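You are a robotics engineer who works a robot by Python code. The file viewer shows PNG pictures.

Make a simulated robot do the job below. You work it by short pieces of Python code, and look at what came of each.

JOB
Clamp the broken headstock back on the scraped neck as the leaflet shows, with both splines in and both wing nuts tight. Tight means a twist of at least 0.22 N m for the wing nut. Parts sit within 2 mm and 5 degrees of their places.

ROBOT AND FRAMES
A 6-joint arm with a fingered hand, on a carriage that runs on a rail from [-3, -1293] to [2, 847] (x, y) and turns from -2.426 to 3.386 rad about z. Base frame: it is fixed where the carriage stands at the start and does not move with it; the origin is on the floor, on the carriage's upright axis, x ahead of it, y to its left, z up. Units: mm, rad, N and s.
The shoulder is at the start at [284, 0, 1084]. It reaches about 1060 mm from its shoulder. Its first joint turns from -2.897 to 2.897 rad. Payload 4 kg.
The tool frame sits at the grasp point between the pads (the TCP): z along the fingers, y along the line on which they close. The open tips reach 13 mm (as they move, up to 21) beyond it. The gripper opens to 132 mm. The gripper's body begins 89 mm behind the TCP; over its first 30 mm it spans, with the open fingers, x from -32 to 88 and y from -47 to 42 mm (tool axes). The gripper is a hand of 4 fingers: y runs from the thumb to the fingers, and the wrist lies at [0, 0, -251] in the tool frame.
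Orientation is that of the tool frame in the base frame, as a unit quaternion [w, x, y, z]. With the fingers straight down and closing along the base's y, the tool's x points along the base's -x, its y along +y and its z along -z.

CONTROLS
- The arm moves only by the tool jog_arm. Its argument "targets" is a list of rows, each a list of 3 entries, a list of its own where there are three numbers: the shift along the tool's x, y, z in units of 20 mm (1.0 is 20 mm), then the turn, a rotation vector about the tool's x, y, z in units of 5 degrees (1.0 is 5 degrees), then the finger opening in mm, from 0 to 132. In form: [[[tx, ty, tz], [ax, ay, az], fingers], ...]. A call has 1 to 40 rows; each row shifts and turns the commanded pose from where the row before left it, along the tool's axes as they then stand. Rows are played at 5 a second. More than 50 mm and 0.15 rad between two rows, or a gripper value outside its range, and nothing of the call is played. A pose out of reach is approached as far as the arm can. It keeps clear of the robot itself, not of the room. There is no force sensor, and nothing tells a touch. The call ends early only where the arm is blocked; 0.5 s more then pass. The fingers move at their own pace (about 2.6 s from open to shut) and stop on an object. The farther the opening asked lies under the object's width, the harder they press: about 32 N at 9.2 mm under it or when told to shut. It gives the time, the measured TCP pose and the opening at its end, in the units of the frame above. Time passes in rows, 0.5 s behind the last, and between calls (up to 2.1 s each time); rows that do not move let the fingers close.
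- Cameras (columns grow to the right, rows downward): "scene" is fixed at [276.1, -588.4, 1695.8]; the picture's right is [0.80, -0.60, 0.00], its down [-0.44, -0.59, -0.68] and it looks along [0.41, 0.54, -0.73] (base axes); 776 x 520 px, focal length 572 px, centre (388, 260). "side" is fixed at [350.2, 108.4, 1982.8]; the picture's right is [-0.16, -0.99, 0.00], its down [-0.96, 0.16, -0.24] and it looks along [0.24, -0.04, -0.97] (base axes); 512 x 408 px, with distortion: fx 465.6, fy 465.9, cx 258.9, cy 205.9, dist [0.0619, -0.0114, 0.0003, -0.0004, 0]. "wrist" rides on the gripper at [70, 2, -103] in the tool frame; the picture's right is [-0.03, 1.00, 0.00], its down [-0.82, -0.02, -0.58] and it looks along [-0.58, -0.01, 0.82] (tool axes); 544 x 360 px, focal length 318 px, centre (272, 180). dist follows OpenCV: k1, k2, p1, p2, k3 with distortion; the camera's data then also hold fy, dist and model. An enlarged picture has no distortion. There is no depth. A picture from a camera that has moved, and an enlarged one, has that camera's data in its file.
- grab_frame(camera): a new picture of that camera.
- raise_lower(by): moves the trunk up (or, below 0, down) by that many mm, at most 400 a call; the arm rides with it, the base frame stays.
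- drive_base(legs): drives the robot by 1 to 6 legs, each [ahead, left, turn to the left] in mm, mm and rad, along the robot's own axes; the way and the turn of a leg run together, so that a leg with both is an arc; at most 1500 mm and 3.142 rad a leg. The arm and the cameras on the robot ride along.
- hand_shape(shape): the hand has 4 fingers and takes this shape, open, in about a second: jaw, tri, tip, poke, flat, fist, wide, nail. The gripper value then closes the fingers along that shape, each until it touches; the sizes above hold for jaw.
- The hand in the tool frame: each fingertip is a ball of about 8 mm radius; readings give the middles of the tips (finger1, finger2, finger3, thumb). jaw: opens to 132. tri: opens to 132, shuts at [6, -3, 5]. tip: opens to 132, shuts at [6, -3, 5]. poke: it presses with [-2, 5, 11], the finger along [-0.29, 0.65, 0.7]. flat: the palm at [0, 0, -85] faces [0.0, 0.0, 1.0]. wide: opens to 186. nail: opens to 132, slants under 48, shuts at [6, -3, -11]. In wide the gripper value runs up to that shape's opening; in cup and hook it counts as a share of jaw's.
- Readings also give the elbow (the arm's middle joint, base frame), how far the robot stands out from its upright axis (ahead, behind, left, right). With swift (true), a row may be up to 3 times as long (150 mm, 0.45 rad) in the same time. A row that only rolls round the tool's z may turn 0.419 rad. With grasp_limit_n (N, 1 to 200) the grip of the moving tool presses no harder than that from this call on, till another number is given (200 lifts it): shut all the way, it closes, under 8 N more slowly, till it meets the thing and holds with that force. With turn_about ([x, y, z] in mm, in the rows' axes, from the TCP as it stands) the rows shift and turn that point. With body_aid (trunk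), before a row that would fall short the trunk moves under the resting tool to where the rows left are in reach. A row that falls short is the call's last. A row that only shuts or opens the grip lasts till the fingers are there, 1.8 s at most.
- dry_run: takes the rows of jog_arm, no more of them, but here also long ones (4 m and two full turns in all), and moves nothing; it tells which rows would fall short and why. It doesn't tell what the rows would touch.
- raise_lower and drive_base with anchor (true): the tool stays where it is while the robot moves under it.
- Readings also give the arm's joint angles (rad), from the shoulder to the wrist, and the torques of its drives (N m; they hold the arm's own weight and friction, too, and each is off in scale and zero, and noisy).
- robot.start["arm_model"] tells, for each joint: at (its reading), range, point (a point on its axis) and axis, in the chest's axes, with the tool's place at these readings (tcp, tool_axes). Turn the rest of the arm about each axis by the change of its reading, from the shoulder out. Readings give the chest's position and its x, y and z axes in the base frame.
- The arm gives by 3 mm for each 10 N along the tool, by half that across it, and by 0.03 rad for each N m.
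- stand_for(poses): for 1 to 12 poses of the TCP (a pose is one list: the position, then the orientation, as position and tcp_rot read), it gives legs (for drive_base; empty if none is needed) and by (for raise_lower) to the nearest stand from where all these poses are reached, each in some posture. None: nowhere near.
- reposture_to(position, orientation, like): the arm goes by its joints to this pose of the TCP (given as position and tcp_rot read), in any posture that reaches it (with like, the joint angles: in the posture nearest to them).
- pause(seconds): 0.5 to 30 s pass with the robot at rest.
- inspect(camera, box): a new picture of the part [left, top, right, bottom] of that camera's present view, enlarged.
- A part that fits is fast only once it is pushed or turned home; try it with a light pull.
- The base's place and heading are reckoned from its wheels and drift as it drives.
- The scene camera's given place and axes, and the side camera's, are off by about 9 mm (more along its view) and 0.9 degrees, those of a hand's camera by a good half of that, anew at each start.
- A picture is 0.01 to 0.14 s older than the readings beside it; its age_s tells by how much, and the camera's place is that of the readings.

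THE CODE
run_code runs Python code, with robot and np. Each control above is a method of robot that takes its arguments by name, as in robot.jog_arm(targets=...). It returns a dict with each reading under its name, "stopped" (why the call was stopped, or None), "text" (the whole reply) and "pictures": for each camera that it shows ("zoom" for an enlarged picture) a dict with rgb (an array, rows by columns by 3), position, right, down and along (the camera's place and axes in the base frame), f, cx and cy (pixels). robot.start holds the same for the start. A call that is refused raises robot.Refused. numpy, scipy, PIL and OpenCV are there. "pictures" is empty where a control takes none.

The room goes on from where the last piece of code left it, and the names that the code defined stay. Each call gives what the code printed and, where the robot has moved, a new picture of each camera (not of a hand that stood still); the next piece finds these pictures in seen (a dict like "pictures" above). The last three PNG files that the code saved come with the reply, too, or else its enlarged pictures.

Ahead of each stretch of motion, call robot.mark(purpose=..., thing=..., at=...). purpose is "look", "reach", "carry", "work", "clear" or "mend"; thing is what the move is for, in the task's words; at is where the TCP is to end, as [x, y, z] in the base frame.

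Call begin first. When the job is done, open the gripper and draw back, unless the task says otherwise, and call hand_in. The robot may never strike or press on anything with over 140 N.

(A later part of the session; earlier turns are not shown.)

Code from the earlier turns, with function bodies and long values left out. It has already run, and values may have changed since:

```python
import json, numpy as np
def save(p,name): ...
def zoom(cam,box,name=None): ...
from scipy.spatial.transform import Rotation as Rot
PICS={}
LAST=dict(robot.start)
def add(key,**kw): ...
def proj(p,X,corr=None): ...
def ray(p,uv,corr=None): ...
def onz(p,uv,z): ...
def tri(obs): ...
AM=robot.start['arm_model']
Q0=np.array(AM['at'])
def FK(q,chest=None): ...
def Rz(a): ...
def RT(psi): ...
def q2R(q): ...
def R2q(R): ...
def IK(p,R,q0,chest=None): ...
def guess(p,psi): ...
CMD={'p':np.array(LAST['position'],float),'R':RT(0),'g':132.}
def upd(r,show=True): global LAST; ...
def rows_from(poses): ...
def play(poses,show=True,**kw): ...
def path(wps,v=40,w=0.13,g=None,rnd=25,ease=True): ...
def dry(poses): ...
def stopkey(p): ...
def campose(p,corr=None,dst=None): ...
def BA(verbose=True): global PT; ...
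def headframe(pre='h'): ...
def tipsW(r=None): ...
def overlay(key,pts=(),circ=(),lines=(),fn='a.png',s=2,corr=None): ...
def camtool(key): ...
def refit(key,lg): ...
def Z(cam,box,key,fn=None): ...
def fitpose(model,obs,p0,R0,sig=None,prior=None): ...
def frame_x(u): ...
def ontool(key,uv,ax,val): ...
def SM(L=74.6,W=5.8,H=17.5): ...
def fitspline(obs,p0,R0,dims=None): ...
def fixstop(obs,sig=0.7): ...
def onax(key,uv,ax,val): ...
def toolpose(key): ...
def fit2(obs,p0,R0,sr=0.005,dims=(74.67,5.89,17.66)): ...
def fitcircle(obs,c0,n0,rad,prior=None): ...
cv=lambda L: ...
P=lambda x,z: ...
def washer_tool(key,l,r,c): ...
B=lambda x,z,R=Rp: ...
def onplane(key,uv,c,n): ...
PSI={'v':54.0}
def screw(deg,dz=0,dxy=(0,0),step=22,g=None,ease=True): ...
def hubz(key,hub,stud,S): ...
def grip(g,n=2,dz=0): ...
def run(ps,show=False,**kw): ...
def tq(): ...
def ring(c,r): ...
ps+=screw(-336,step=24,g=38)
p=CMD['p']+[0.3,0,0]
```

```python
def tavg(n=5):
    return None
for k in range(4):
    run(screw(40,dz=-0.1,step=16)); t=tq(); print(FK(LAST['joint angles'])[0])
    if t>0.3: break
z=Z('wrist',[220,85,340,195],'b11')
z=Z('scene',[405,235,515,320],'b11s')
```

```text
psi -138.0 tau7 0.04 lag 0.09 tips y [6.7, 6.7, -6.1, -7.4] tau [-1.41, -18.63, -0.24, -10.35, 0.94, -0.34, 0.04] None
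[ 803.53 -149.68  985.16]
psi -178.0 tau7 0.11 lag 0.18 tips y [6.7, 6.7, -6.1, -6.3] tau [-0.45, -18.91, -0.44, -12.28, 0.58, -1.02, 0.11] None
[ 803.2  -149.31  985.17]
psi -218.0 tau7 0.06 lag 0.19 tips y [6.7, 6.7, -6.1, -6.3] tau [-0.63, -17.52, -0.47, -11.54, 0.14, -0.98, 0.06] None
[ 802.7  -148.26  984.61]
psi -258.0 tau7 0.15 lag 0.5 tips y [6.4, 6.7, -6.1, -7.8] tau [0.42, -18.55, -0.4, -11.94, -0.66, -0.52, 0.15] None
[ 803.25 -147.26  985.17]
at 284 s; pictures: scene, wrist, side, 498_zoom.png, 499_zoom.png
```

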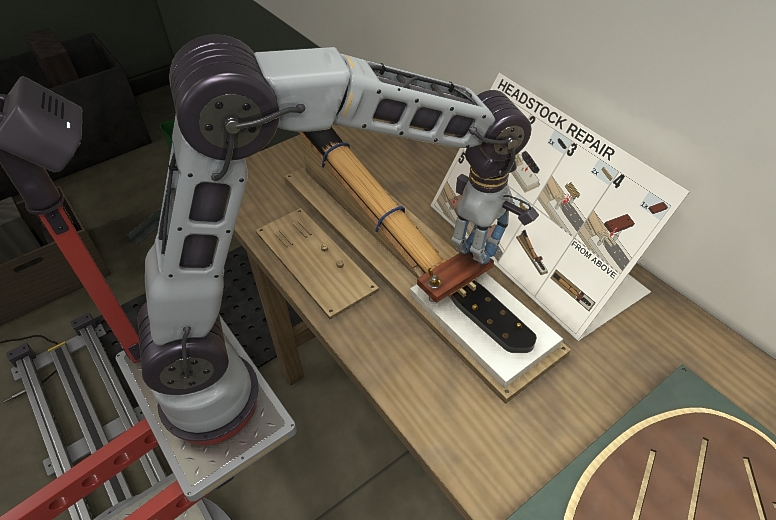

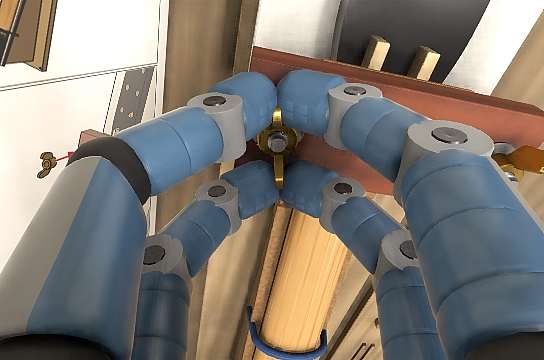

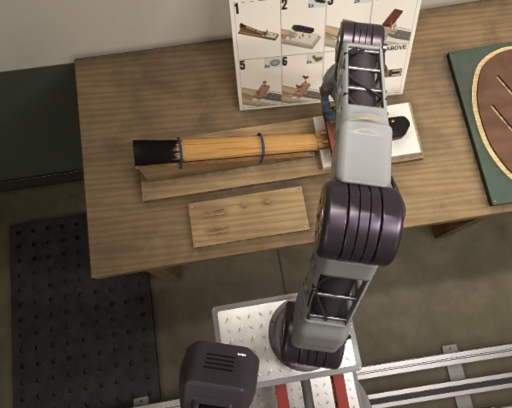

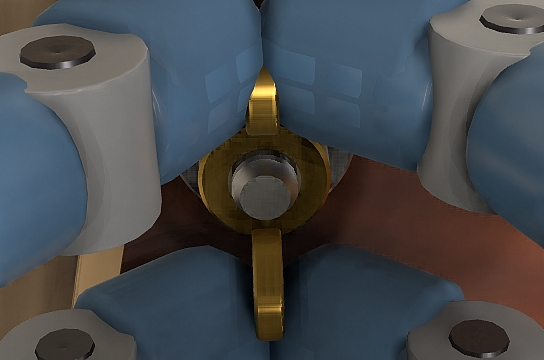

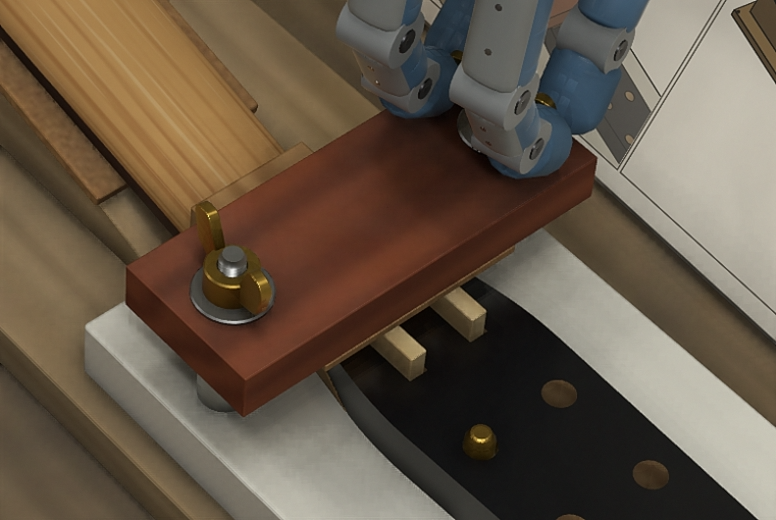

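```python
z=Z('scene',[450,230,510,280],'b11f')
z=Z('scene',[410,258,460,300],'b11n')
import cv2
from PIL import Image
def shift(k1,k2,box):
    a=cv2.cvtColor(PICS[k1]['rgb'],cv2.COLOR_RGB2GRAY).astype(np.float32); b=cv2.cvtColor(PICS[k2]['rgb'],cv2.COLOR_RGB2GRAY).astype(np.float32)
    l,t,r,bo=box; T=a[t:bo,l:r]; m=20; W=b[max(0,t-m):bo+m,max(0,l-m):r+m]
    c=cv2.matchTemplate(W,T,cv2.TM_CCOEFF_NORMED); y,x=np.unravel_index(c.argmax(),c.shape)
    return x-(l-max(0,l-m)),y-(t-max(0,t-m)),round(float(c.max()),3)
for k in ['b2s','b6s','b8s','b11f']:
    print(k,shift('b1s',k,[490,305,560,400]),shift('b1s',k,[380,400,470,470]))
print([ (k,PICS[k]['box']) for k in PICS if PICS[k].get('cam')=='scene' and 'box' in PICS[k]][-25:])
print(LAST['joint angles'], np.degrees(LAST['joint angles'][6]))
```

```text
b2s (np.int64(0), np.int64(0), 0.999) (np.int64(0), np.int64(0), 0.995)
b6s (np.int64(9), np.int64(8), 0.766) (np.int64(0), np.int64(0), 0.988)
b8s (np.int64(0), np.int64(0), 0.95) (np.int64(0), np.int64(0), 0.998)
b11f (np.int64(2), np.int64(2), 0.979) (np.int64(3), np.int64(3), 0.992)
[('n1s', [270, 250, 306, 278]), ('top1', [405, 235, 515, 320]), ('hand39', [405, 255, 465, 305]), ('hand40', [405, 255, 465, 305]), ('hand41', [405, 255, 465, 305]), ('hand42', [410, 258, 460, 300]), ('hand43', [410, 258, 460, 300]), ('hand44', [410, 258, 460, 300]), ('hand45', [410, 258, 460, 300]), ('hand46', [410, 258, 460, 300]), ('hand47', [410, 258, 460, 300]), ('hand48', [410, 258, 460, 300]), ('top2', [405, 235, 515, 320]), ('hand49', [410, 258, 460, 300]), ('top3', [405, 235, 515, 320]), ('top4', [405, 235, 515, 320]), ('lf1', [510, 220, 630, 335]), ('hand50', [450, 230, 510, 280]), ('b1s', [450, 230, 510, 280]), ('b2s', [450, 230, 510, 280]), ('b6s', [450, 230, 510, 280]), ('b8s',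 [450, 230, 510, 280]), ('b11s', [405, 235, 515, 320]), ('b11f', [450, 230, 510, 280]), ('b11n', [410, 258, 460, 300])]
[0.295, 0.279, 0.0, 1.737, 0.0, 1.131, 2.63] 150.6879001194065
at 284 s; pictures: 501_zoom.png, 502_zoom.png
```

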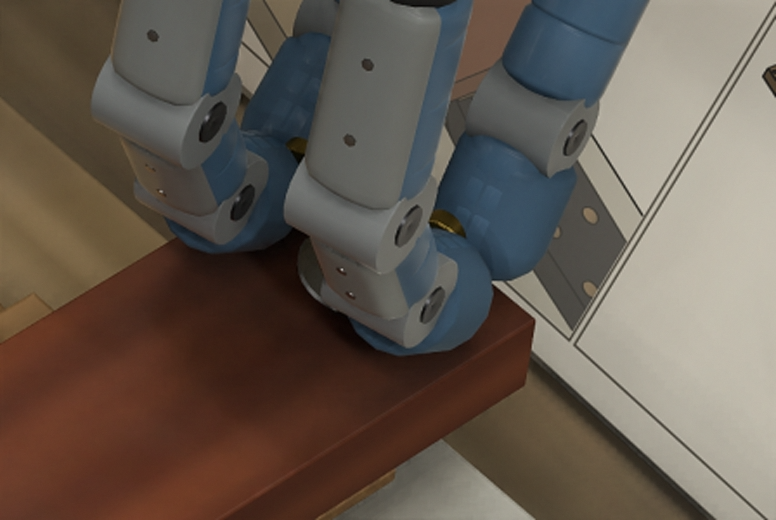

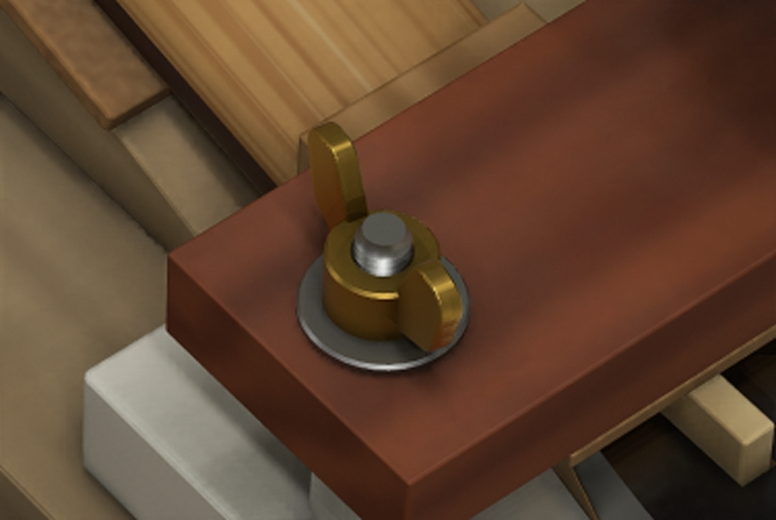

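```python
ps=grip(38); CMD['g']=38; ps+=screw(-180,step=24,g=38); run(ps); print(PSI,CMD['p'],FK(LAST['joint angles'])[0]); tq()
z=Z('wrist',[220,85,340,195],'b12')
z=Z('scene',[450,230,510,280],'b12s')
print(shift('b1s','b12s',[490,305,560,400]),shift('b1s','b12s',[380,400,470,470]))
```

```text
{'v': -78.0} [ 804.87 -148.12  987.03] [ 803.58 -149.05  987.36]
psi -78.0 tau7 0.09 lag 0.18 tips y [27.1, 26.9, -26.6, -27.7] tau [-0.21, -16.52, -0.26, -8.56, -0.01, -0.12, 0.09] None
(np.int64(2), np.int64(2), 0.969) (np.int64(3), np.int64(3), 0.983)
at 288 s; pictures: scene, wrist, side, 504_zoom.png, 505_zoom.png
```

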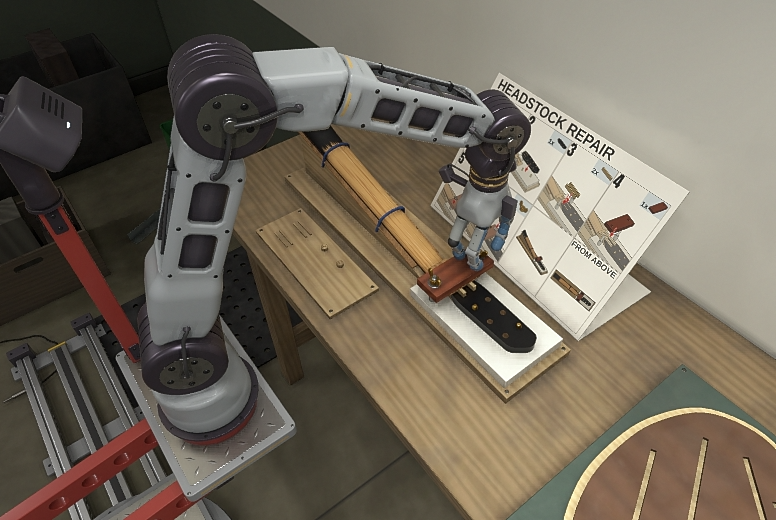

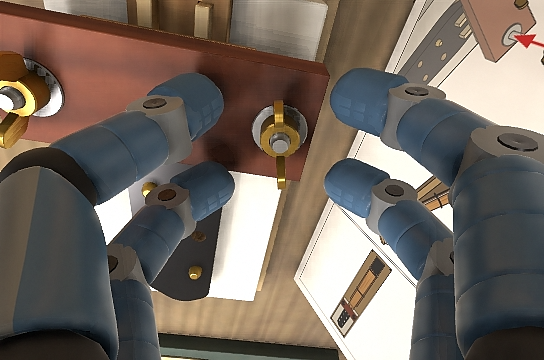

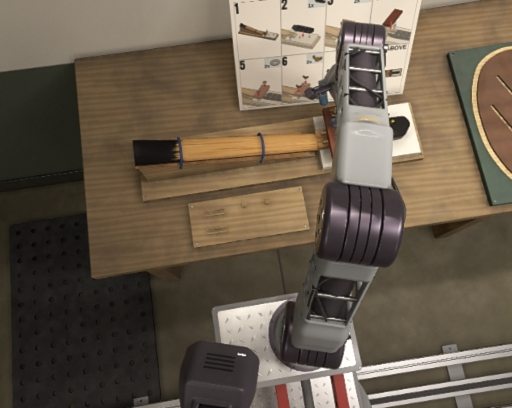

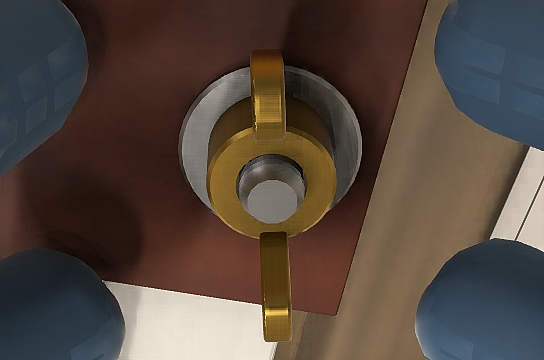

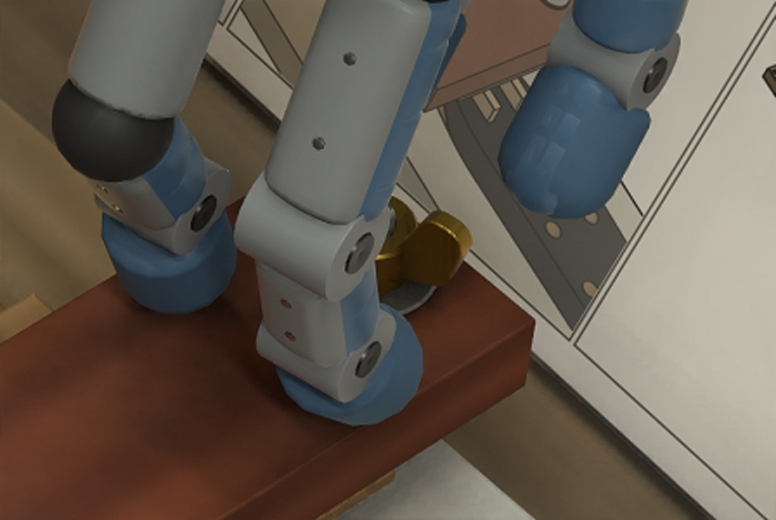

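```python
p=CMD['p']+[0.3,0,0]
run([(p,CMD['R'],0)]*2,grasp_limit_n=28); CMD['g']=0; tq()
z=Z('wrist',[220,85,340,195],'b13')
for k in range(4):
    run(screw(25,dz=-0.05,step=12)); t=tq(); print(FK(LAST['joint angles'])[0], np.degrees(LAST['joint angles'][6])+PSI['v'])
    if t>0.28: break
z=Z('wrist',[220,85,340,195],'b14')
z=Z('scene',[450,230,510,280],'b14s')
print(shift('b1s','b14s',[490,305,560,400]),shift('b1s','b14s',[380,400,470,470]))
```

```text
psi -78.0 tau7 0.09 lag 0.02 tips y [5.2, 6.0, -6.6, -6.7] tau [2.19, -18.61, -0.42, -9.68, -0.56, 0.01, 0.09] None
psi -103.0 tau7 0.13 lag 0.34 tips y [5.2, 6.0, -6.6, -6.7] tau [0.79, -19.84, -0.55, -10.96, -0.1, -0.13, 0.13] None
[ 804.46 -148.4   986.34] -107.18259190445501
psi -128.0 tau7 0.22 lag 0.36 tips y [5.2, 6.0, -6.6, -6.7] tau [0.8, -18.61, -0.47, -9.84, -0.17, -0.18, 0.22] None
[ 804.92 -147.98  985.68] -107.08704047772495
psi -153.0 tau7 0.14 lag 0.18 tips y [5.2, 7.3, -6.6, -6.7] tau [-0.24, -17.62, -0.23, -9.22, 0.43, 0.59, 0.14] None
[ 805.08 -148.7   986.39] -106.99148905099489
psi -178.0 tau7 0.09 lag 0.18 tips y [5.2, 7.3, -6.6, -6.7] tau [0.42, -20.02, -0.47, -9.76, 0.24, 0.71, 0.09] None
[ 804.33 -148.92  985.58] -106.89593762426483
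(np.int64(3), np.int64(3), 0.965) (np.int64(4), np.int64(3), 0.991)
at 295 s; pictures: scene, wrist, side, 508_zoom.png, 513_zoom.png, 514_zoom.png
```

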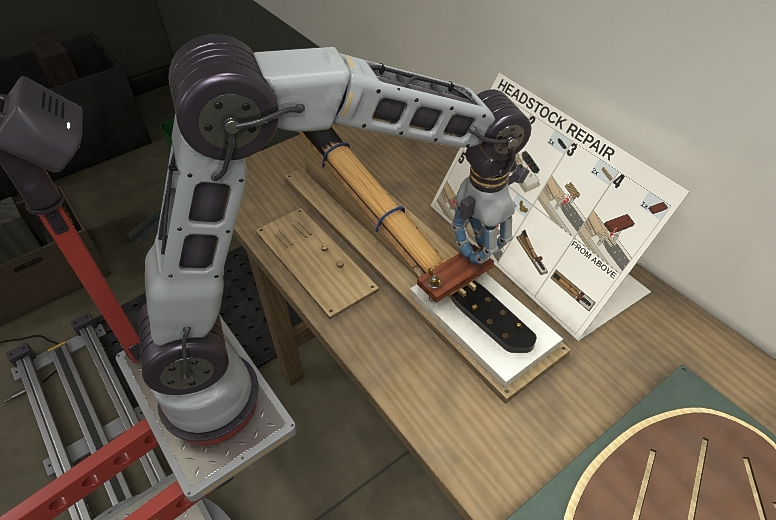

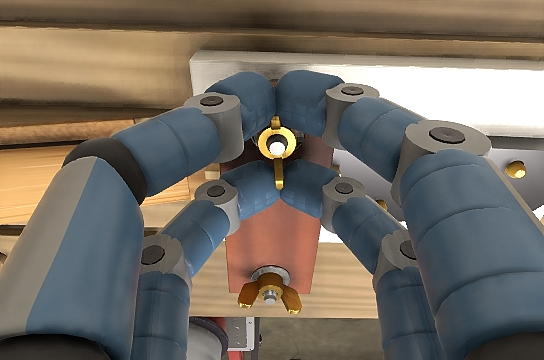

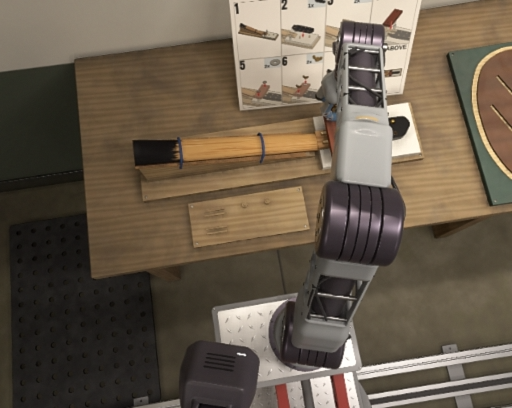

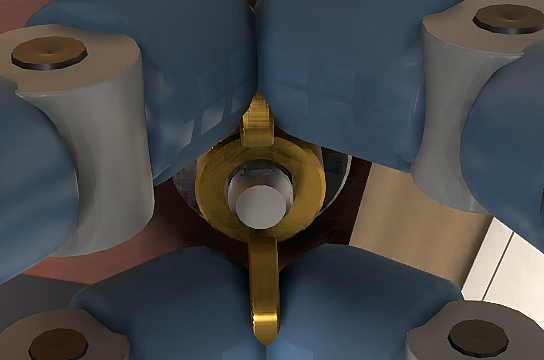

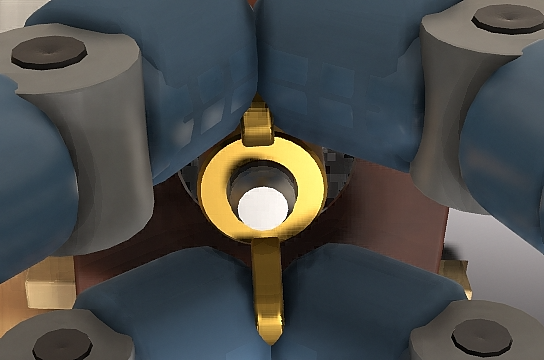

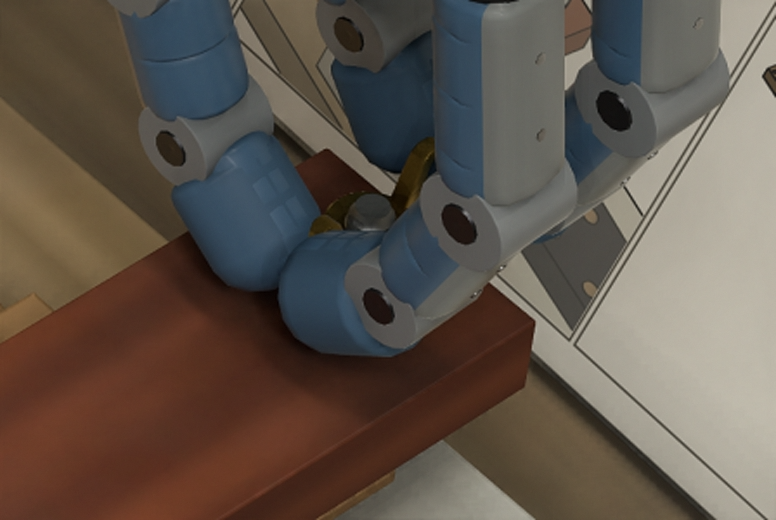

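```python
for k in range(3):
    run(screw(32,dz=-0.08,step=14)); t=tq(); print(FK(LAST['joint angles'])[0], np.degrees(LAST['joint angles'][6])+PSI['v'])
    if t>0.28: break
z=Z('wrist',[220,85,340,195],'b15')
z=Z('scene',[450,230,510,280],'b15s')
z=Z('scene',[410,258,460,300],'b15n')
print(shift('b1s','b15s',[490,305,560,400]),shift('b1s','b15s',[380,400,470,470]))
print(shift('b11n','b15n',[150,230,220,340]),shift('b11n','b15n',[370,450,470,500]))
```

```text
psi -210.0 tau7 0.1 lag 0.09 tips y [5.2, 7.3, -6.6, -6.7] tau [-0.39, -19.22, -0.25, -10.08, 0.61, 0.66, 0.1] None
[ 804.81 -149.02  985.58] -107.38325889206956
psi -242.0 tau7 0.27 lag 0.31 tips y [4.9, 7.5, -6.6, -8.0] tau [-1.08, -19.88, -0.2, -11.13, 0.8, -0.31, 0.27] None
[ 804.33 -149.55  986.28] -107.1830308057173
psi -274.0 tau7 0.32 lag 0.6 tips y [3.3, 7.5, -6.6, -8.0] tau [-1.08, -19.09, -0.33, -11.13, 0.69, -0.63, 0.32] None
[ 803.18 -149.63  985.63] -107.78494363254819
(np.int64(3), np.int64(3), 0.956) (np.int64(4), np.int64(4), 0.989)
(np.int64(0), np.int64(-1), 0.992) (np.int64(0), np.int64(-2), 0.997)
at 299 s; pictures: scene, wrist, side, 519_zoom.png, 520_zoom.png, 521_zoom.png
```

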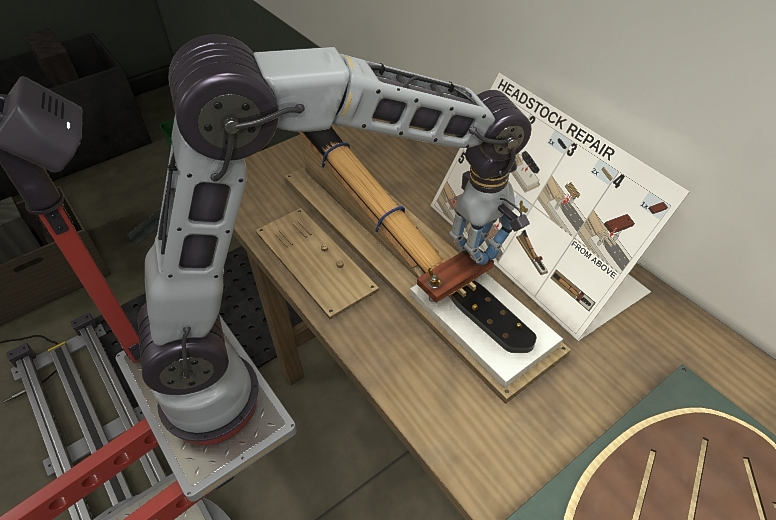

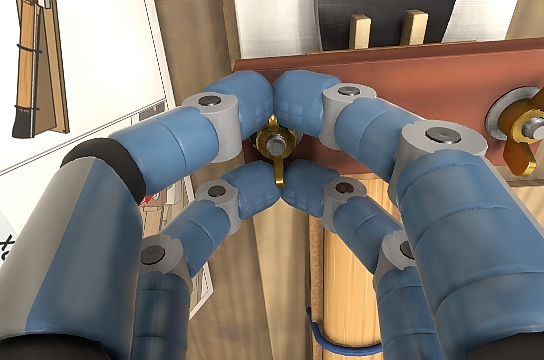

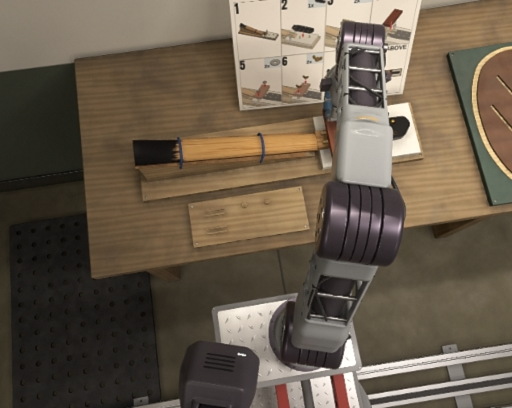

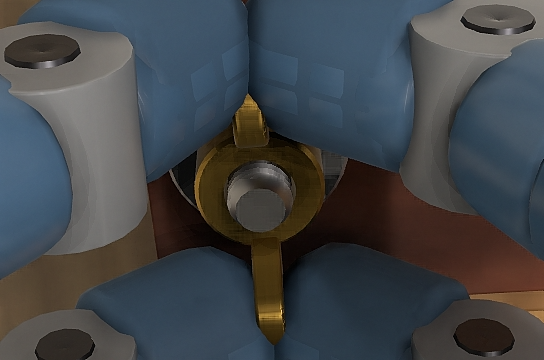

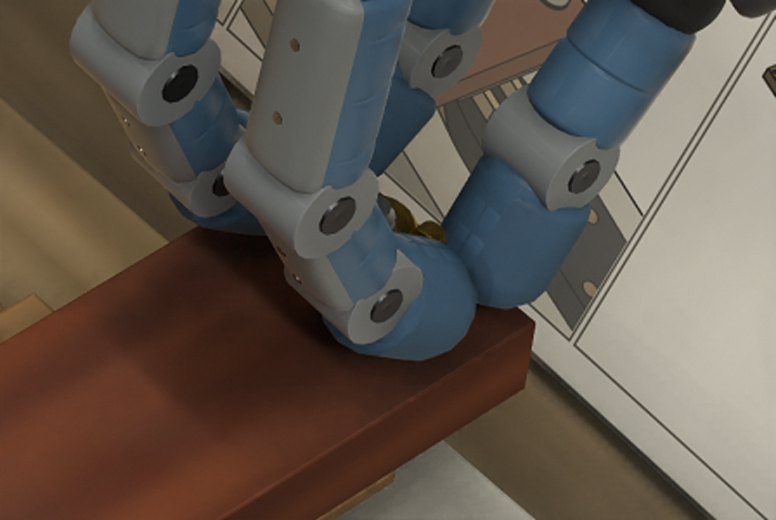

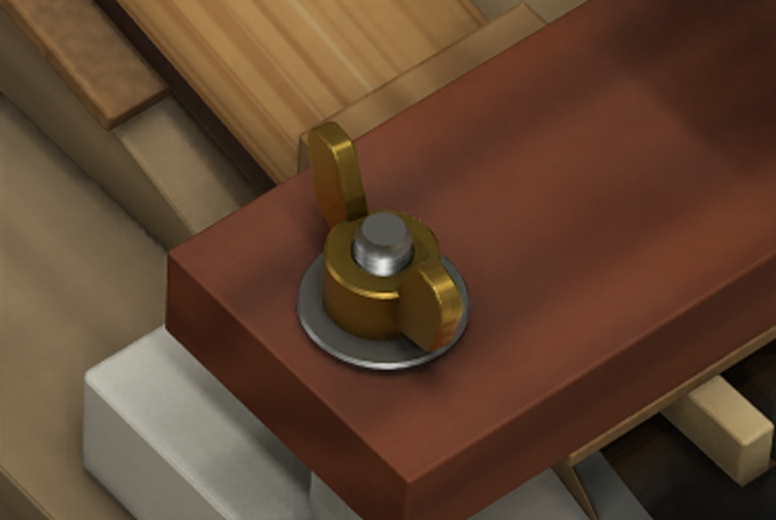

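```python
r=robot.grab_frame(camera='wrist'); print(r.keys()); print(r['text'][:600])
def lagFK():
    R=FK(LAST['joint angles'])[1]; return np.degrees(Rot.from_matrix(R@CMD['R'].T).as_rotvec())[2]
print(lagFK())
def wing(key,top,bot):
    a=ontool(key,top,2,1.0); b=ontool(key,bot,2,1.0); d=a-b; return np.degrees(np.arctan2(d[1],d[0])),a,b
print(wing('b15',(250,110),(271,318)),wing('b13',(257,108),(265,320)))
```

```text
dict_keys(['stopped', 'text', 'taken', 'pictures'])
taken
0.550011590781656
(np.float64(-3.9452595886177857), array([13.5 , -1.51,  1.  ]), array([-14.32,   0.41,   1.  ])) (np.float64(-0.8344713331677198), array([13.71, -0.75,  1.  ]), array([-14.6 ,  -0.34,   1.  ]))
at 299 s; pictures: none, as the robot has not moved
```

```python
ps=grip(38); CMD['g']=38; ps+=screw(-183.5,step=24,g=38); run(ps); print(PSI,CMD['p'],FK(LAST['joint angles'])[0]); tq(); print(lagFK())
z=Z('wrist',[220,85,340,195],'b16')
```

```text
{'v': -90.5} [ 805.17 -148.12  986.59] [ 804.23 -148.36  986.7 ]
psi -90.5 tau7 0.08 lag 0.18 tips y [26.6, 27.1, -26.9, -27.4] tau [-0.01, -16.49, -0.39, -8.88, 0.03, -0.08, 0.08] None
0.17589987430476461
at 303 s; pictures: scene, wrist, side, 525_zoom.png
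```

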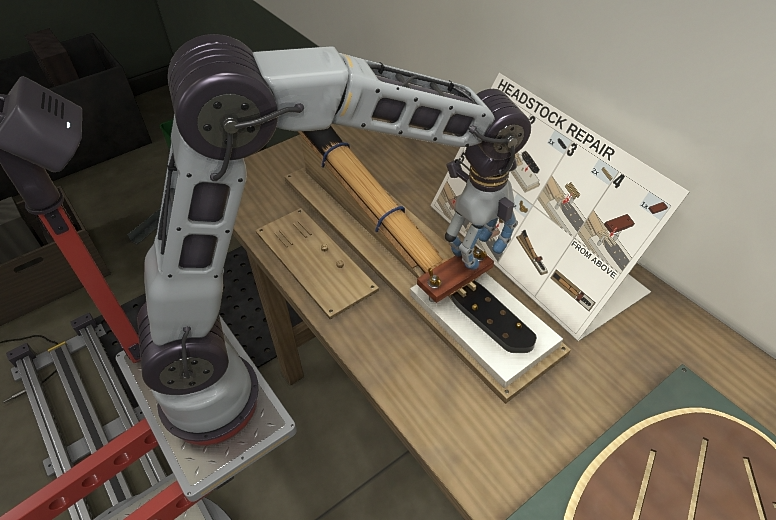

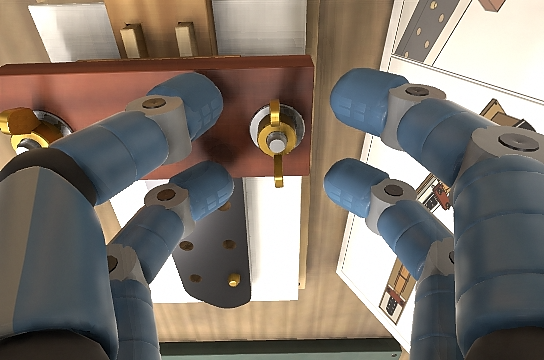

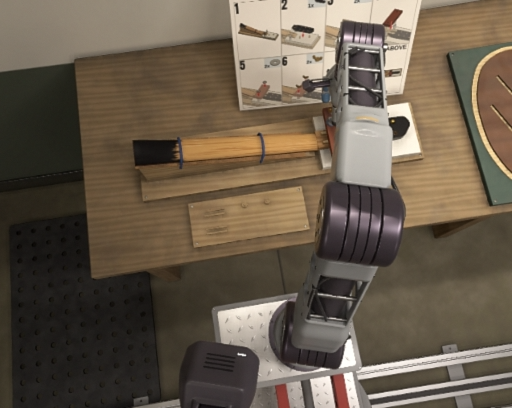

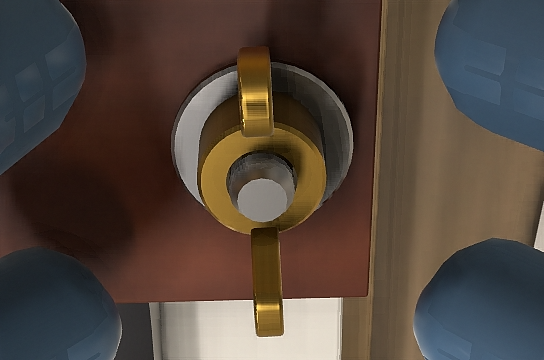

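```python
run(grip(0),grasp_limit_n=30); CMD['g']=0; tq(); print(lagFK())
z=Z('wrist',[220,85,340,195],'b17')
for k in range(4):
    run(screw(14,dz=-0.03,step=7,ease=False)); t=tq(); print(round(lagFK(),2))
    if t>0.44: break
z=Z('wrist',[220,85,340,195],'b18')
```

```text
psi -90.5 tau7 0.14 lag 0.18 tips y [4.4, 7.0, -5.6, -7.3] tau [0.49, -17.62, -0.39, -9.96, -0.18, -0.02, 0.14] None
0.11085968330336496
psi -104.5 tau7 0.25 lag 0.44 tips y [2.6, 8.3, -5.0, -7.3] tau [1.89, -19.4, -0.19, -10.83, -0.29, 0.31, 0.25] None
0.48
psi -118.5 tau7 0.3 lag 0.51 tips y [2.6, 8.3, -4.7, -7.3] tau [1.59, -19.85, -0.34, -9.38, -0.39, 0.77, 0.3] None
0.53
psi -132.5 tau7 0.27 lag 0.4 tips y [2.0, 8.7, -4.2, -1.0] tau [0.29, -18.82, -0.4, -8.08, 0.45, 1.74, 0.27] None
0.61
psi -146.5 tau7 -0.04 lag -0.04 tips y [2.0, 9.7, 1.8, -1.5] tau [-2.73, -19.38, -0.08, -11.02, 1.48, -0.17, -0.04] None
0.06
at 310 s; pictures: scene, wrist, side, 528_zoom.png, 533_zoom.png
```

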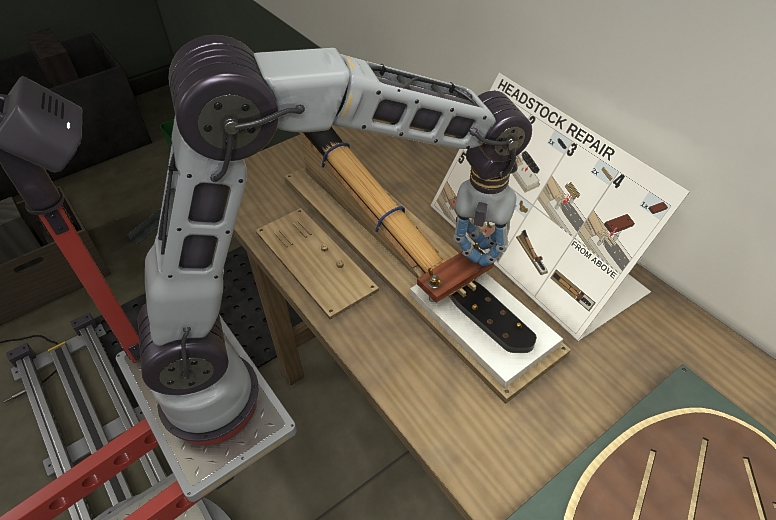

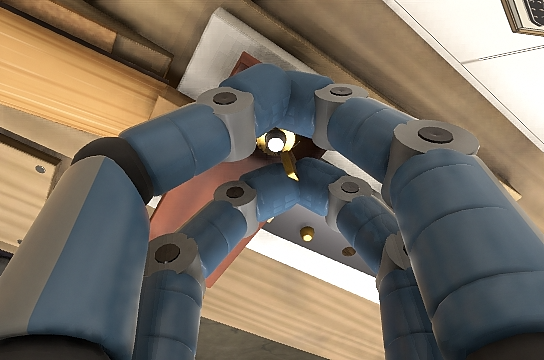

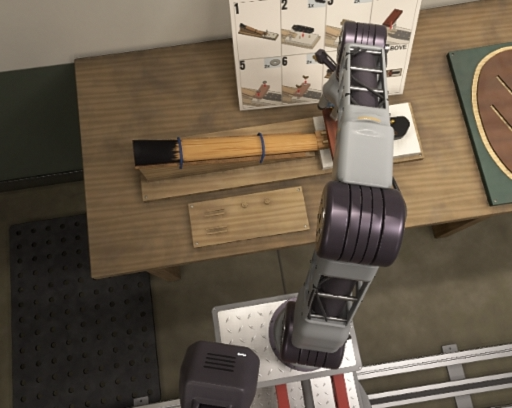

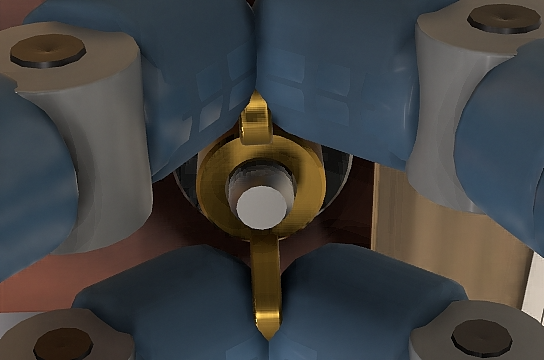

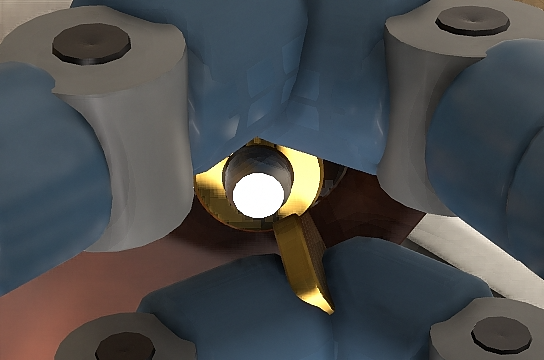

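```python
print(LAST['fingertips'], FK(LAST['joint angles'])[0])
def rect(key,S,psi,off,fn=None,sc=14):
    u=np.array([-np.cos(np.radians(psi)),-np.sin(np.radians(psi)),0]); n=np.cross(u,[0,0,1])
    rs=np.arange(-22,22,1/sc); zs=np.arange(992,962,-1/sc)
    c=[np.array([S[0],S[1],0])+n*off+u*r+np.array([0,0,z]) for r,z in [(rs[0],zs[0]),(rs[-1],zs[0]),(rs[-1],zs[-1]),(rs[0],zs[-1])]]
    src=np.float32([proj(key,x) for x in c]); dst=np.float32([[0,0],[len(rs)-1,0],[len(rs)-1,len(zs)-1],[0,len(zs)-1]])
    im=cv2.warpPerspective(PICS[key]['rgb'],cv2.getPerspectiveTransform(src,dst),(len(rs),len(zs))).copy()
    for r in range(-20,21,5): cv2.line(im,(int((r+22)*sc),0),(int((r+22)*sc),im.shape[0]),(0,255,0),1); cv2.putText(im,str(r),(int((r+22)*sc)+2,12),0,0.4,(255,255,255))
    for z in range(965,991,5): cv2.line(im,(0,int((992-z)*sc)),(im.shape[1],int((992-z)*sc)),(0,255,0),1); cv2.putText(im,str(z),(2,int((992-z)*sc)-2),0,0.4,(255,255,255))
    return im
print(proj('b12s',[803.92,-148.87,981.45]),proj('b8s',[803.92,-148.87,981.45]),proj('b15n',[703.95,-148.7,981.45]))
a=rect('b12s',[803.92,-148.87],-77,0); b=rect('b15n',[703.95,-148.7],-100,0)
Image.fromarray(np.hstack([a,b])).save('rect.png')
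```

```text
[[18.3, 2.0, 3.7], [-18.1, 9.7, 6.1], [-18.4, 1.8, 1.8], [22.3, -1.5, 0.3]] [ 803.35 -150.35  986.34]
[373.05 207.3 ] [373.05 207.3 ] [384.14 229.24]
at 310 s; pictures: rect.png
```

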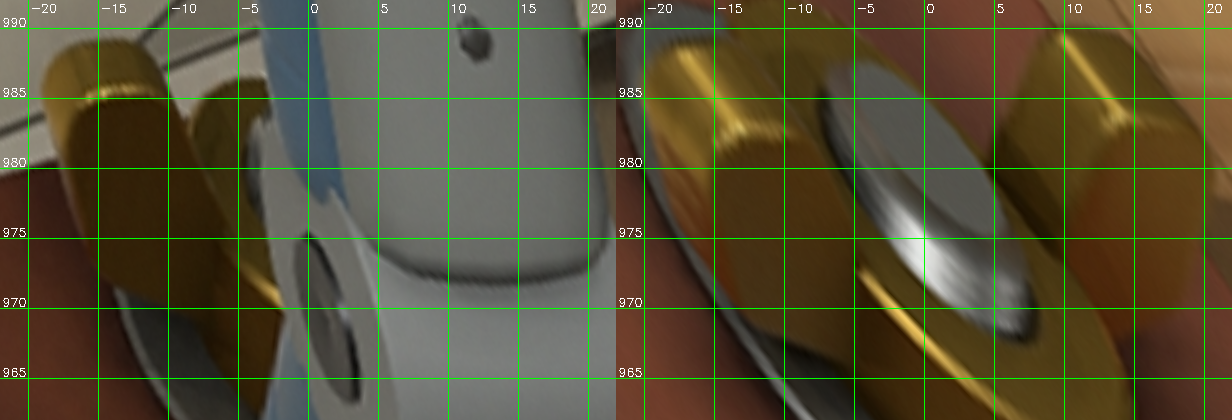

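```python
s=ontool('b18',(259,195),2,4.9); w=ontool('b18',(316,298),2,1.0); print(s,w, np.degrees(np.arctan2(*(s-w)[[1,0]])))
s=ontool('b16',(265,199),2,5.2); w=ontool('b16',(269,306),2,1.0); print(s,w, np.degrees(np.arctan2(*(s-w)[[1,0]])))
print({k:np.round(v,1).tolist() for k,v in PT.items()})
print(AM)
```

```text
[ 0.83 -0.73  4.9 ] [-11.46   5.93   1.  ] -28.455599132860865
[ 0.11 -0.03  5.2 ] [-12.5    0.19   1.  ] -1.0054264589583441
{'aF': [762.5, -111.0, 936.5], 'aF2': [768.9, -111.1, 936.5], 'aN': [739.4, -110.9, 936.5], 'aN2': [746.0, -111.0, 936.5], 'bF': [762.9, -187.0, 936.5], 'bF2': [769.3, -186.9, 936.5], 'bN': [739.9, -187.1, 936.5], 'bN2': [746.3, -186.9, 936.5], 'c1': [557.6, 399.6, 900.0], 'c2': [557.9, 348.4, 900.0], 'c3': [689.3, 349.0, 900.0], 'c4': [688.9, 400.6, 900.0], 'cF': [673.5, 374.9, 900.0], 'cN': [573.5, 374.1, 900.0], 'eF': [768.8, -161.1, 927.9], 'eN': [746.3, -160.5, 927.0], 'h1': [620.5, -221.1, 896.7], 'h2': [646.6, -236.1, 896.7], 'h3': [602.6, -252.4, 896.7], 'h4': [628.5, -267.3, 896.7], 'h5': [584.6, -283.5, 896.7], 'h6': [610.5, -298.6, 896.7], 'jA': [689.2, 327.4, 898.5], 'jC': [819.7, -349.8, 898.5], 'jD': [687.7, -349.6, 898.5], 'kF': [775.4, -99.1, 936.5], 'kN': [732.5, -98.9, 936.4], 'nA': [558.9, 222.6, 890.5], 'nB': [651.0, 222.5, 890.6], 'nC': [650.3, -39.4, 890.5], 'nD': [558.3, -39.3, 890.5], 'nut1': [552.2, 98.5, 900.4], 'nut2': [581.3, -121.7, 890.4], 'p1': [738.7, -215.7, 943.1], 'p2': [768.5, -287.5, 943.0], 'pg1': [632.5, 96.4, 901.7], 'pg2': [632.4, 41.4, 901.4], 's1a': [541.2, 435.7, 898.0], 's1b': [540.6, 430.1, 898.1], 's1c': [615.2, 426.0, 898.0], 's1d': [614.4, 420.3, 898.1], 's2a': [595.1, 293.7, 898.0], 's2b': [600.9, 292.6, 897.8], 's2c': [582.7, 221.1, 910.0], 's2d': [588.2, 219.9, 909.8], 'stF': [803.9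, -148.9, 981.5], 'stN': [703.9, -148.7, 981.5], 'tF': [781.0, -175.4, 920.5], 'tN': [727.2, -175.1, 920.4], 'wA': [688.4, -104.2, 920.4], 'wB': [819.3, -104.5, 920.4], 'wC': [818.7, -343.4, 920.4], 'wD': [687.3, -343.1, 920.4], 'wf': [551.0, -178.4, 882.3], 'wl': [674.1, -175.1, 891.7], 'q1': [762.9, -110.7, 944.6], 'q2': [762.8, -186.3, 944.9]}
{'at': [-1.12364, 0.06859, 0.0, 1.53292, 0.0, 1.54025, -0.4475], 'range': [[-2.86234, 2.86234], [-1.46608, 2.05949], [0.0, 0.0], [0.03491, 2.56563], [-2.86234, 2.86234], [-2.00713, 2.00713], [-3.00197, 3.00197]], 'point': [[0.0, 0.0, -162.5], [0.0, 0.0, 0.0], [3.8, 7.9, 126.9], [29.8, 62.2, 420.3], [82.3, 171.8, 456.6], [192.8, 402.2, 448.8], [192.8, 402.2, 378.8]], 'axis': [[0.0, 0.0, -1.0], [-0.9017, 0.4323, 0.0], [0.0, 0.0, 0.0], [-0.9017, 0.4323, 0.0], [0.4321, 0.9013, -0.0306], [-0.9017, 0.4323, 0.0], [0.0, -0.0001, -1.0]], 'slides': [False, False, False, False, False, False, False], 'tcp': [192.8, 402.2, 197.4], 'tool_axes': [[-1.0, -0.0004, 0.0], [-0.0004, 1.0, -0.0001], [0.0, -0.0001, -1.0]]}
at 310 s; pictures: none, as the robot has not moved
```

```python
SB=np.array([804.9,-148.2,0.]); 
def hubpose(S,psi,z):
    R=RT(psi); return np.array([S[0],S[1],z])+18*R[:,0],R
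p1,R1=hubpose(SB,-152,982.2)
robot.mark(purpose='reach',thing='wing nut',at=list(map(float,p1)))
ps=grip(38); CMD['g']=38
ps+=path([(p1,R1)],v=7,w=0.1,g=38)
print(len(ps)); run(ps); PSI['v']=-152.; tq(); print(FK(LAST['joint angles'])[0],p1,LAST['fingertips'],lagFK())
T0=np.array(LAST['joint torques'])
z=Z('wrist',[220,120,340,230],'b19')
z=Z('scene',[450,230,510,280],'b19s')
```

```text
7
psi -152.0 tau7 0.13 lag 0.24 tips y [27.2, 26.6, -26.9, -27.5] tau [-0.27, -17.09, -0.18, -9.23, 0.0, -0.07, 0.13] None
[ 820.16 -139.42  981.78] [ 820.79 -139.75  982.2 ] [[18.2, 27.2, 4.9], [-17.8, 26.6, 5.2], [-17.7, -26.9, 4.6], [18.3, -27.5, 5.1]] 0.24697721369695277
at 313 s; pictures: scene, wrist, side, 536_zoom.png, 537_zoom.png
```

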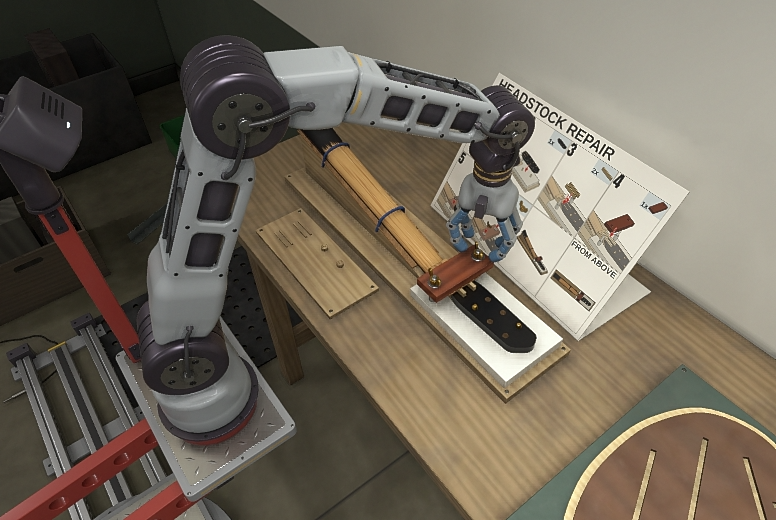

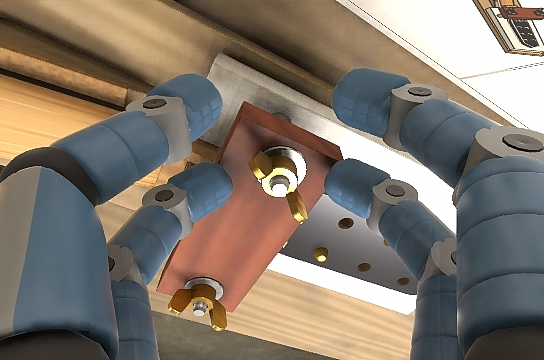

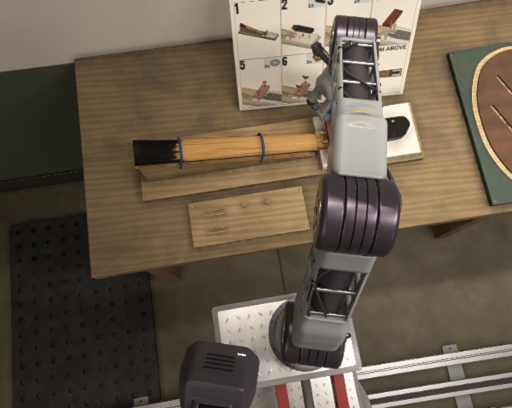

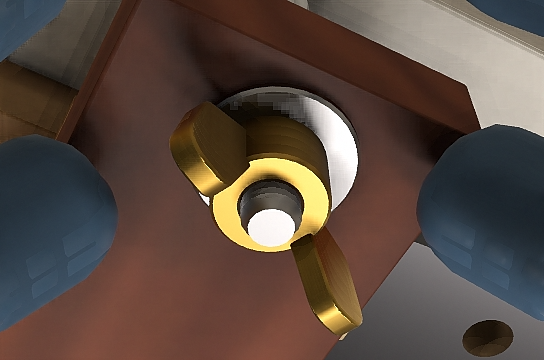

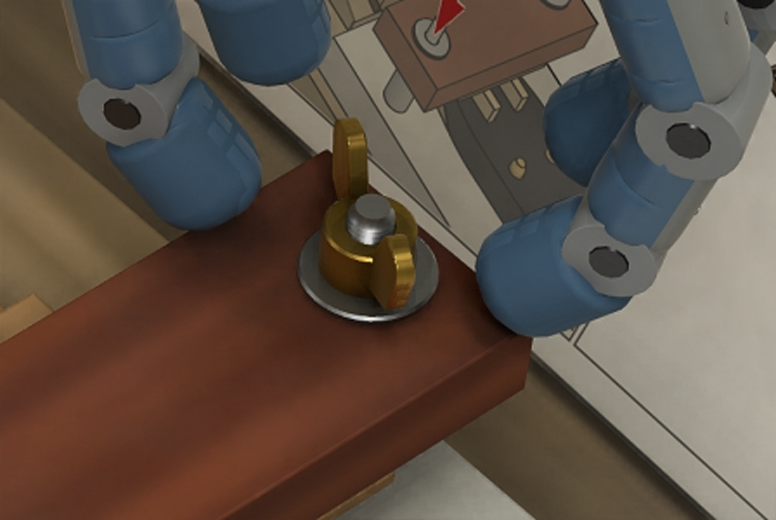

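```python
s=ontool('b19',(270,227),2,0.33); print('stud in tool',s)
def jac(q):
    chest=np.array(LAST['chest position']); R=np.eye(3);t=np.zeros(3); ax=[];pt=[]
    for i in range(7):
        a=np.array(AM['axis'][i])
        if not a.any(): continue
        a=a/np.linalg.norm(a); p=np.array(AM['point'][i]); ax.append(R@a); pt.append(chest+t+R@p)
        Ri=Rot.from_rotvec(a*(q[i]-Q0[i])).as_matrix(); t=t+R@(p-Ri@p); R=R@Ri
    return np.array(ax),np.array(pt)
def wrench(S,T0):
    """force and moment that the hand puts on the nut, about the point S"""
    ax,pt=jac(LAST['joint angles']); J=np.c_[np.cross(ax,(np.array(S)-pt)/1000),ax]
    d=(np.array(LAST['joint torques'])-T0)[[0,1,3,4,5,6]]
    sg=np.array([.3,.5,.4,.15,.15,.04]); pr=np.array([100,100,100,.1,.1,10])
    A=np.r_[J/sg[:,None],np.diag(1/pr)]; w=np.linalg.lstsq(A,np.r_[d/sg,np.zeros(6)],rcond=None)[0]
    return w
def rep(S):
    w=wrench(S,T0); print('psi',PSI['v'],'F',np.round(w[:3],1),'twist cw',round(-w[5],3),'tau7',LAST['joint torques'][6],'lag',round(lagFK(),2),'tips',LAST['fingertips'][1:3],np.round(FK(LAST['joint angles'])[0]-CMD['p'],1),LAST['stopped']); return -w[5]
def hubturn(S,deg,step=6,dz=0):
    n=int(np.ceil(abs(deg)/step)); a0=PSI['v']; z=CMD['p'][2]; PSI['v']=a0-deg
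    return [hubpose(S,a0-deg*(i+1)/n,z+dz*(i+1)/n)+(CMD['g'],) for i in range(n)]
T0[6]=0.10
SBw=[803.92,-148.87,977]
robot.mark(purpose='work',thing='wing nut',at=list(map(float,hubpose(SB,-195,982.2)[0])))
run(grip(0),grasp_limit_n=30); CMD['g']=0; rep(SBw); print(LAST['fingertips'],LAST['grip_width'])
z=Z('wrist',[220,120,340,230],'b20')
z=Z('scene',[450,230,510,280],'b20s')
```

```text
stud in tool [-17.45   0.23   0.33]
psi -152.0 F [-0.1  0.  -7.4] twist cw -0.058 tau7 0.05 lag 0.24 tips [[-17.2, 9.7, 2.9], [-17.9, -8.8, 3.6]] [-0.9 -0.   3.7] None
[[18.6, 6.5, 4.0], [-17.2, 9.7, 2.9], [-17.9, -8.8, 3.6], [18.4, -2.3, 3.9]] 0.0
at 315 s; pictures: scene, wrist, side, 540_zoom.png, 541_zoom.png
```

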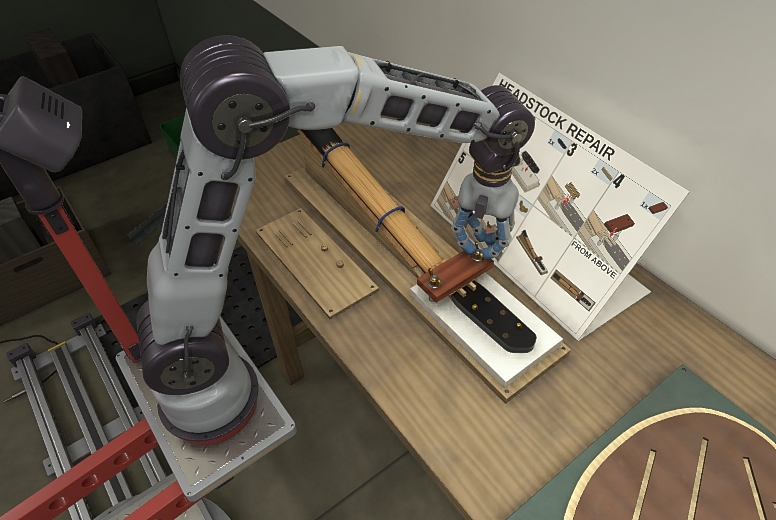

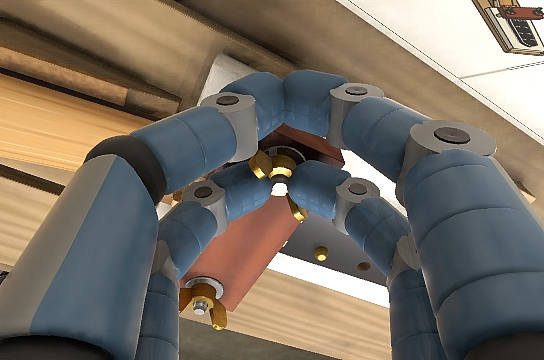

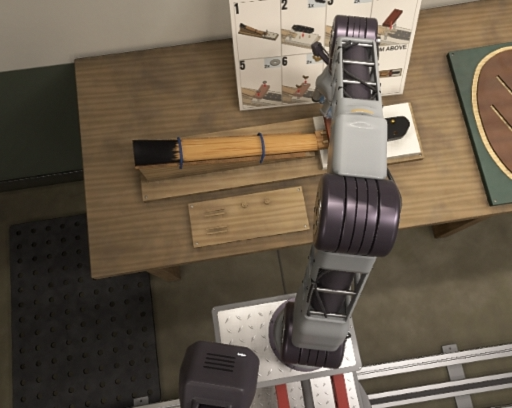

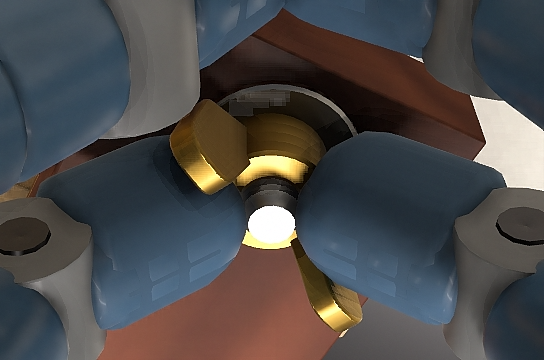

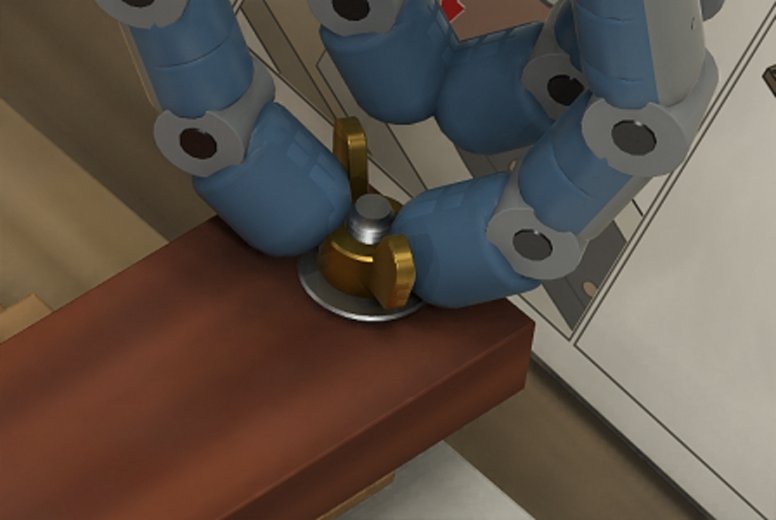

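```python
p1,R1=hubpose(SB,-152,980.8)
robot.mark(purpose='mend',thing='wing nut',at=list(map(float,p1)))
ps=[(CMD['p'],R1,24)]*2+[(p1,R1,24)]*2
run(ps); rep(SBw); T0=np.array(LAST['joint torques']); T0[6]=0.1
run(grip(11)); CMD['g']=11; rep(SBw); print(LAST['fingertips'],LAST['grip_width'])
z=Z('wrist',[220,120,340,230],'b21')
z=Z('scene',[450,230,510,280],'b21s')
```

```text
psi -152.0 F [-0.6  0.  -0.4] twist cw -0.044 tau7 0.06 lag 0.25 tips [[-17.5, 19.9, 5.0], [-18.0, -19.7, 6.1]] [-1.   0.4  0.3] None
psi -152.0 F [-0.3  0.1  0. ] twist cw 0.002 tau7 0.11 lag 0.25 tips [[-18.8, 15.6, 5.0], [-18.7, -14.0, 5.0]] [-1.   0.4  0.3] None
[[18.0, 9.9, 4.4], [-18.8, 15.6, 5.0], [-18.7, -14.0, 5.0], [18.0, -12.1, 3.7]] 11.5
at 318 s; pictures: scene, wrist, side, 545_zoom.png, 546_zoom.png
```

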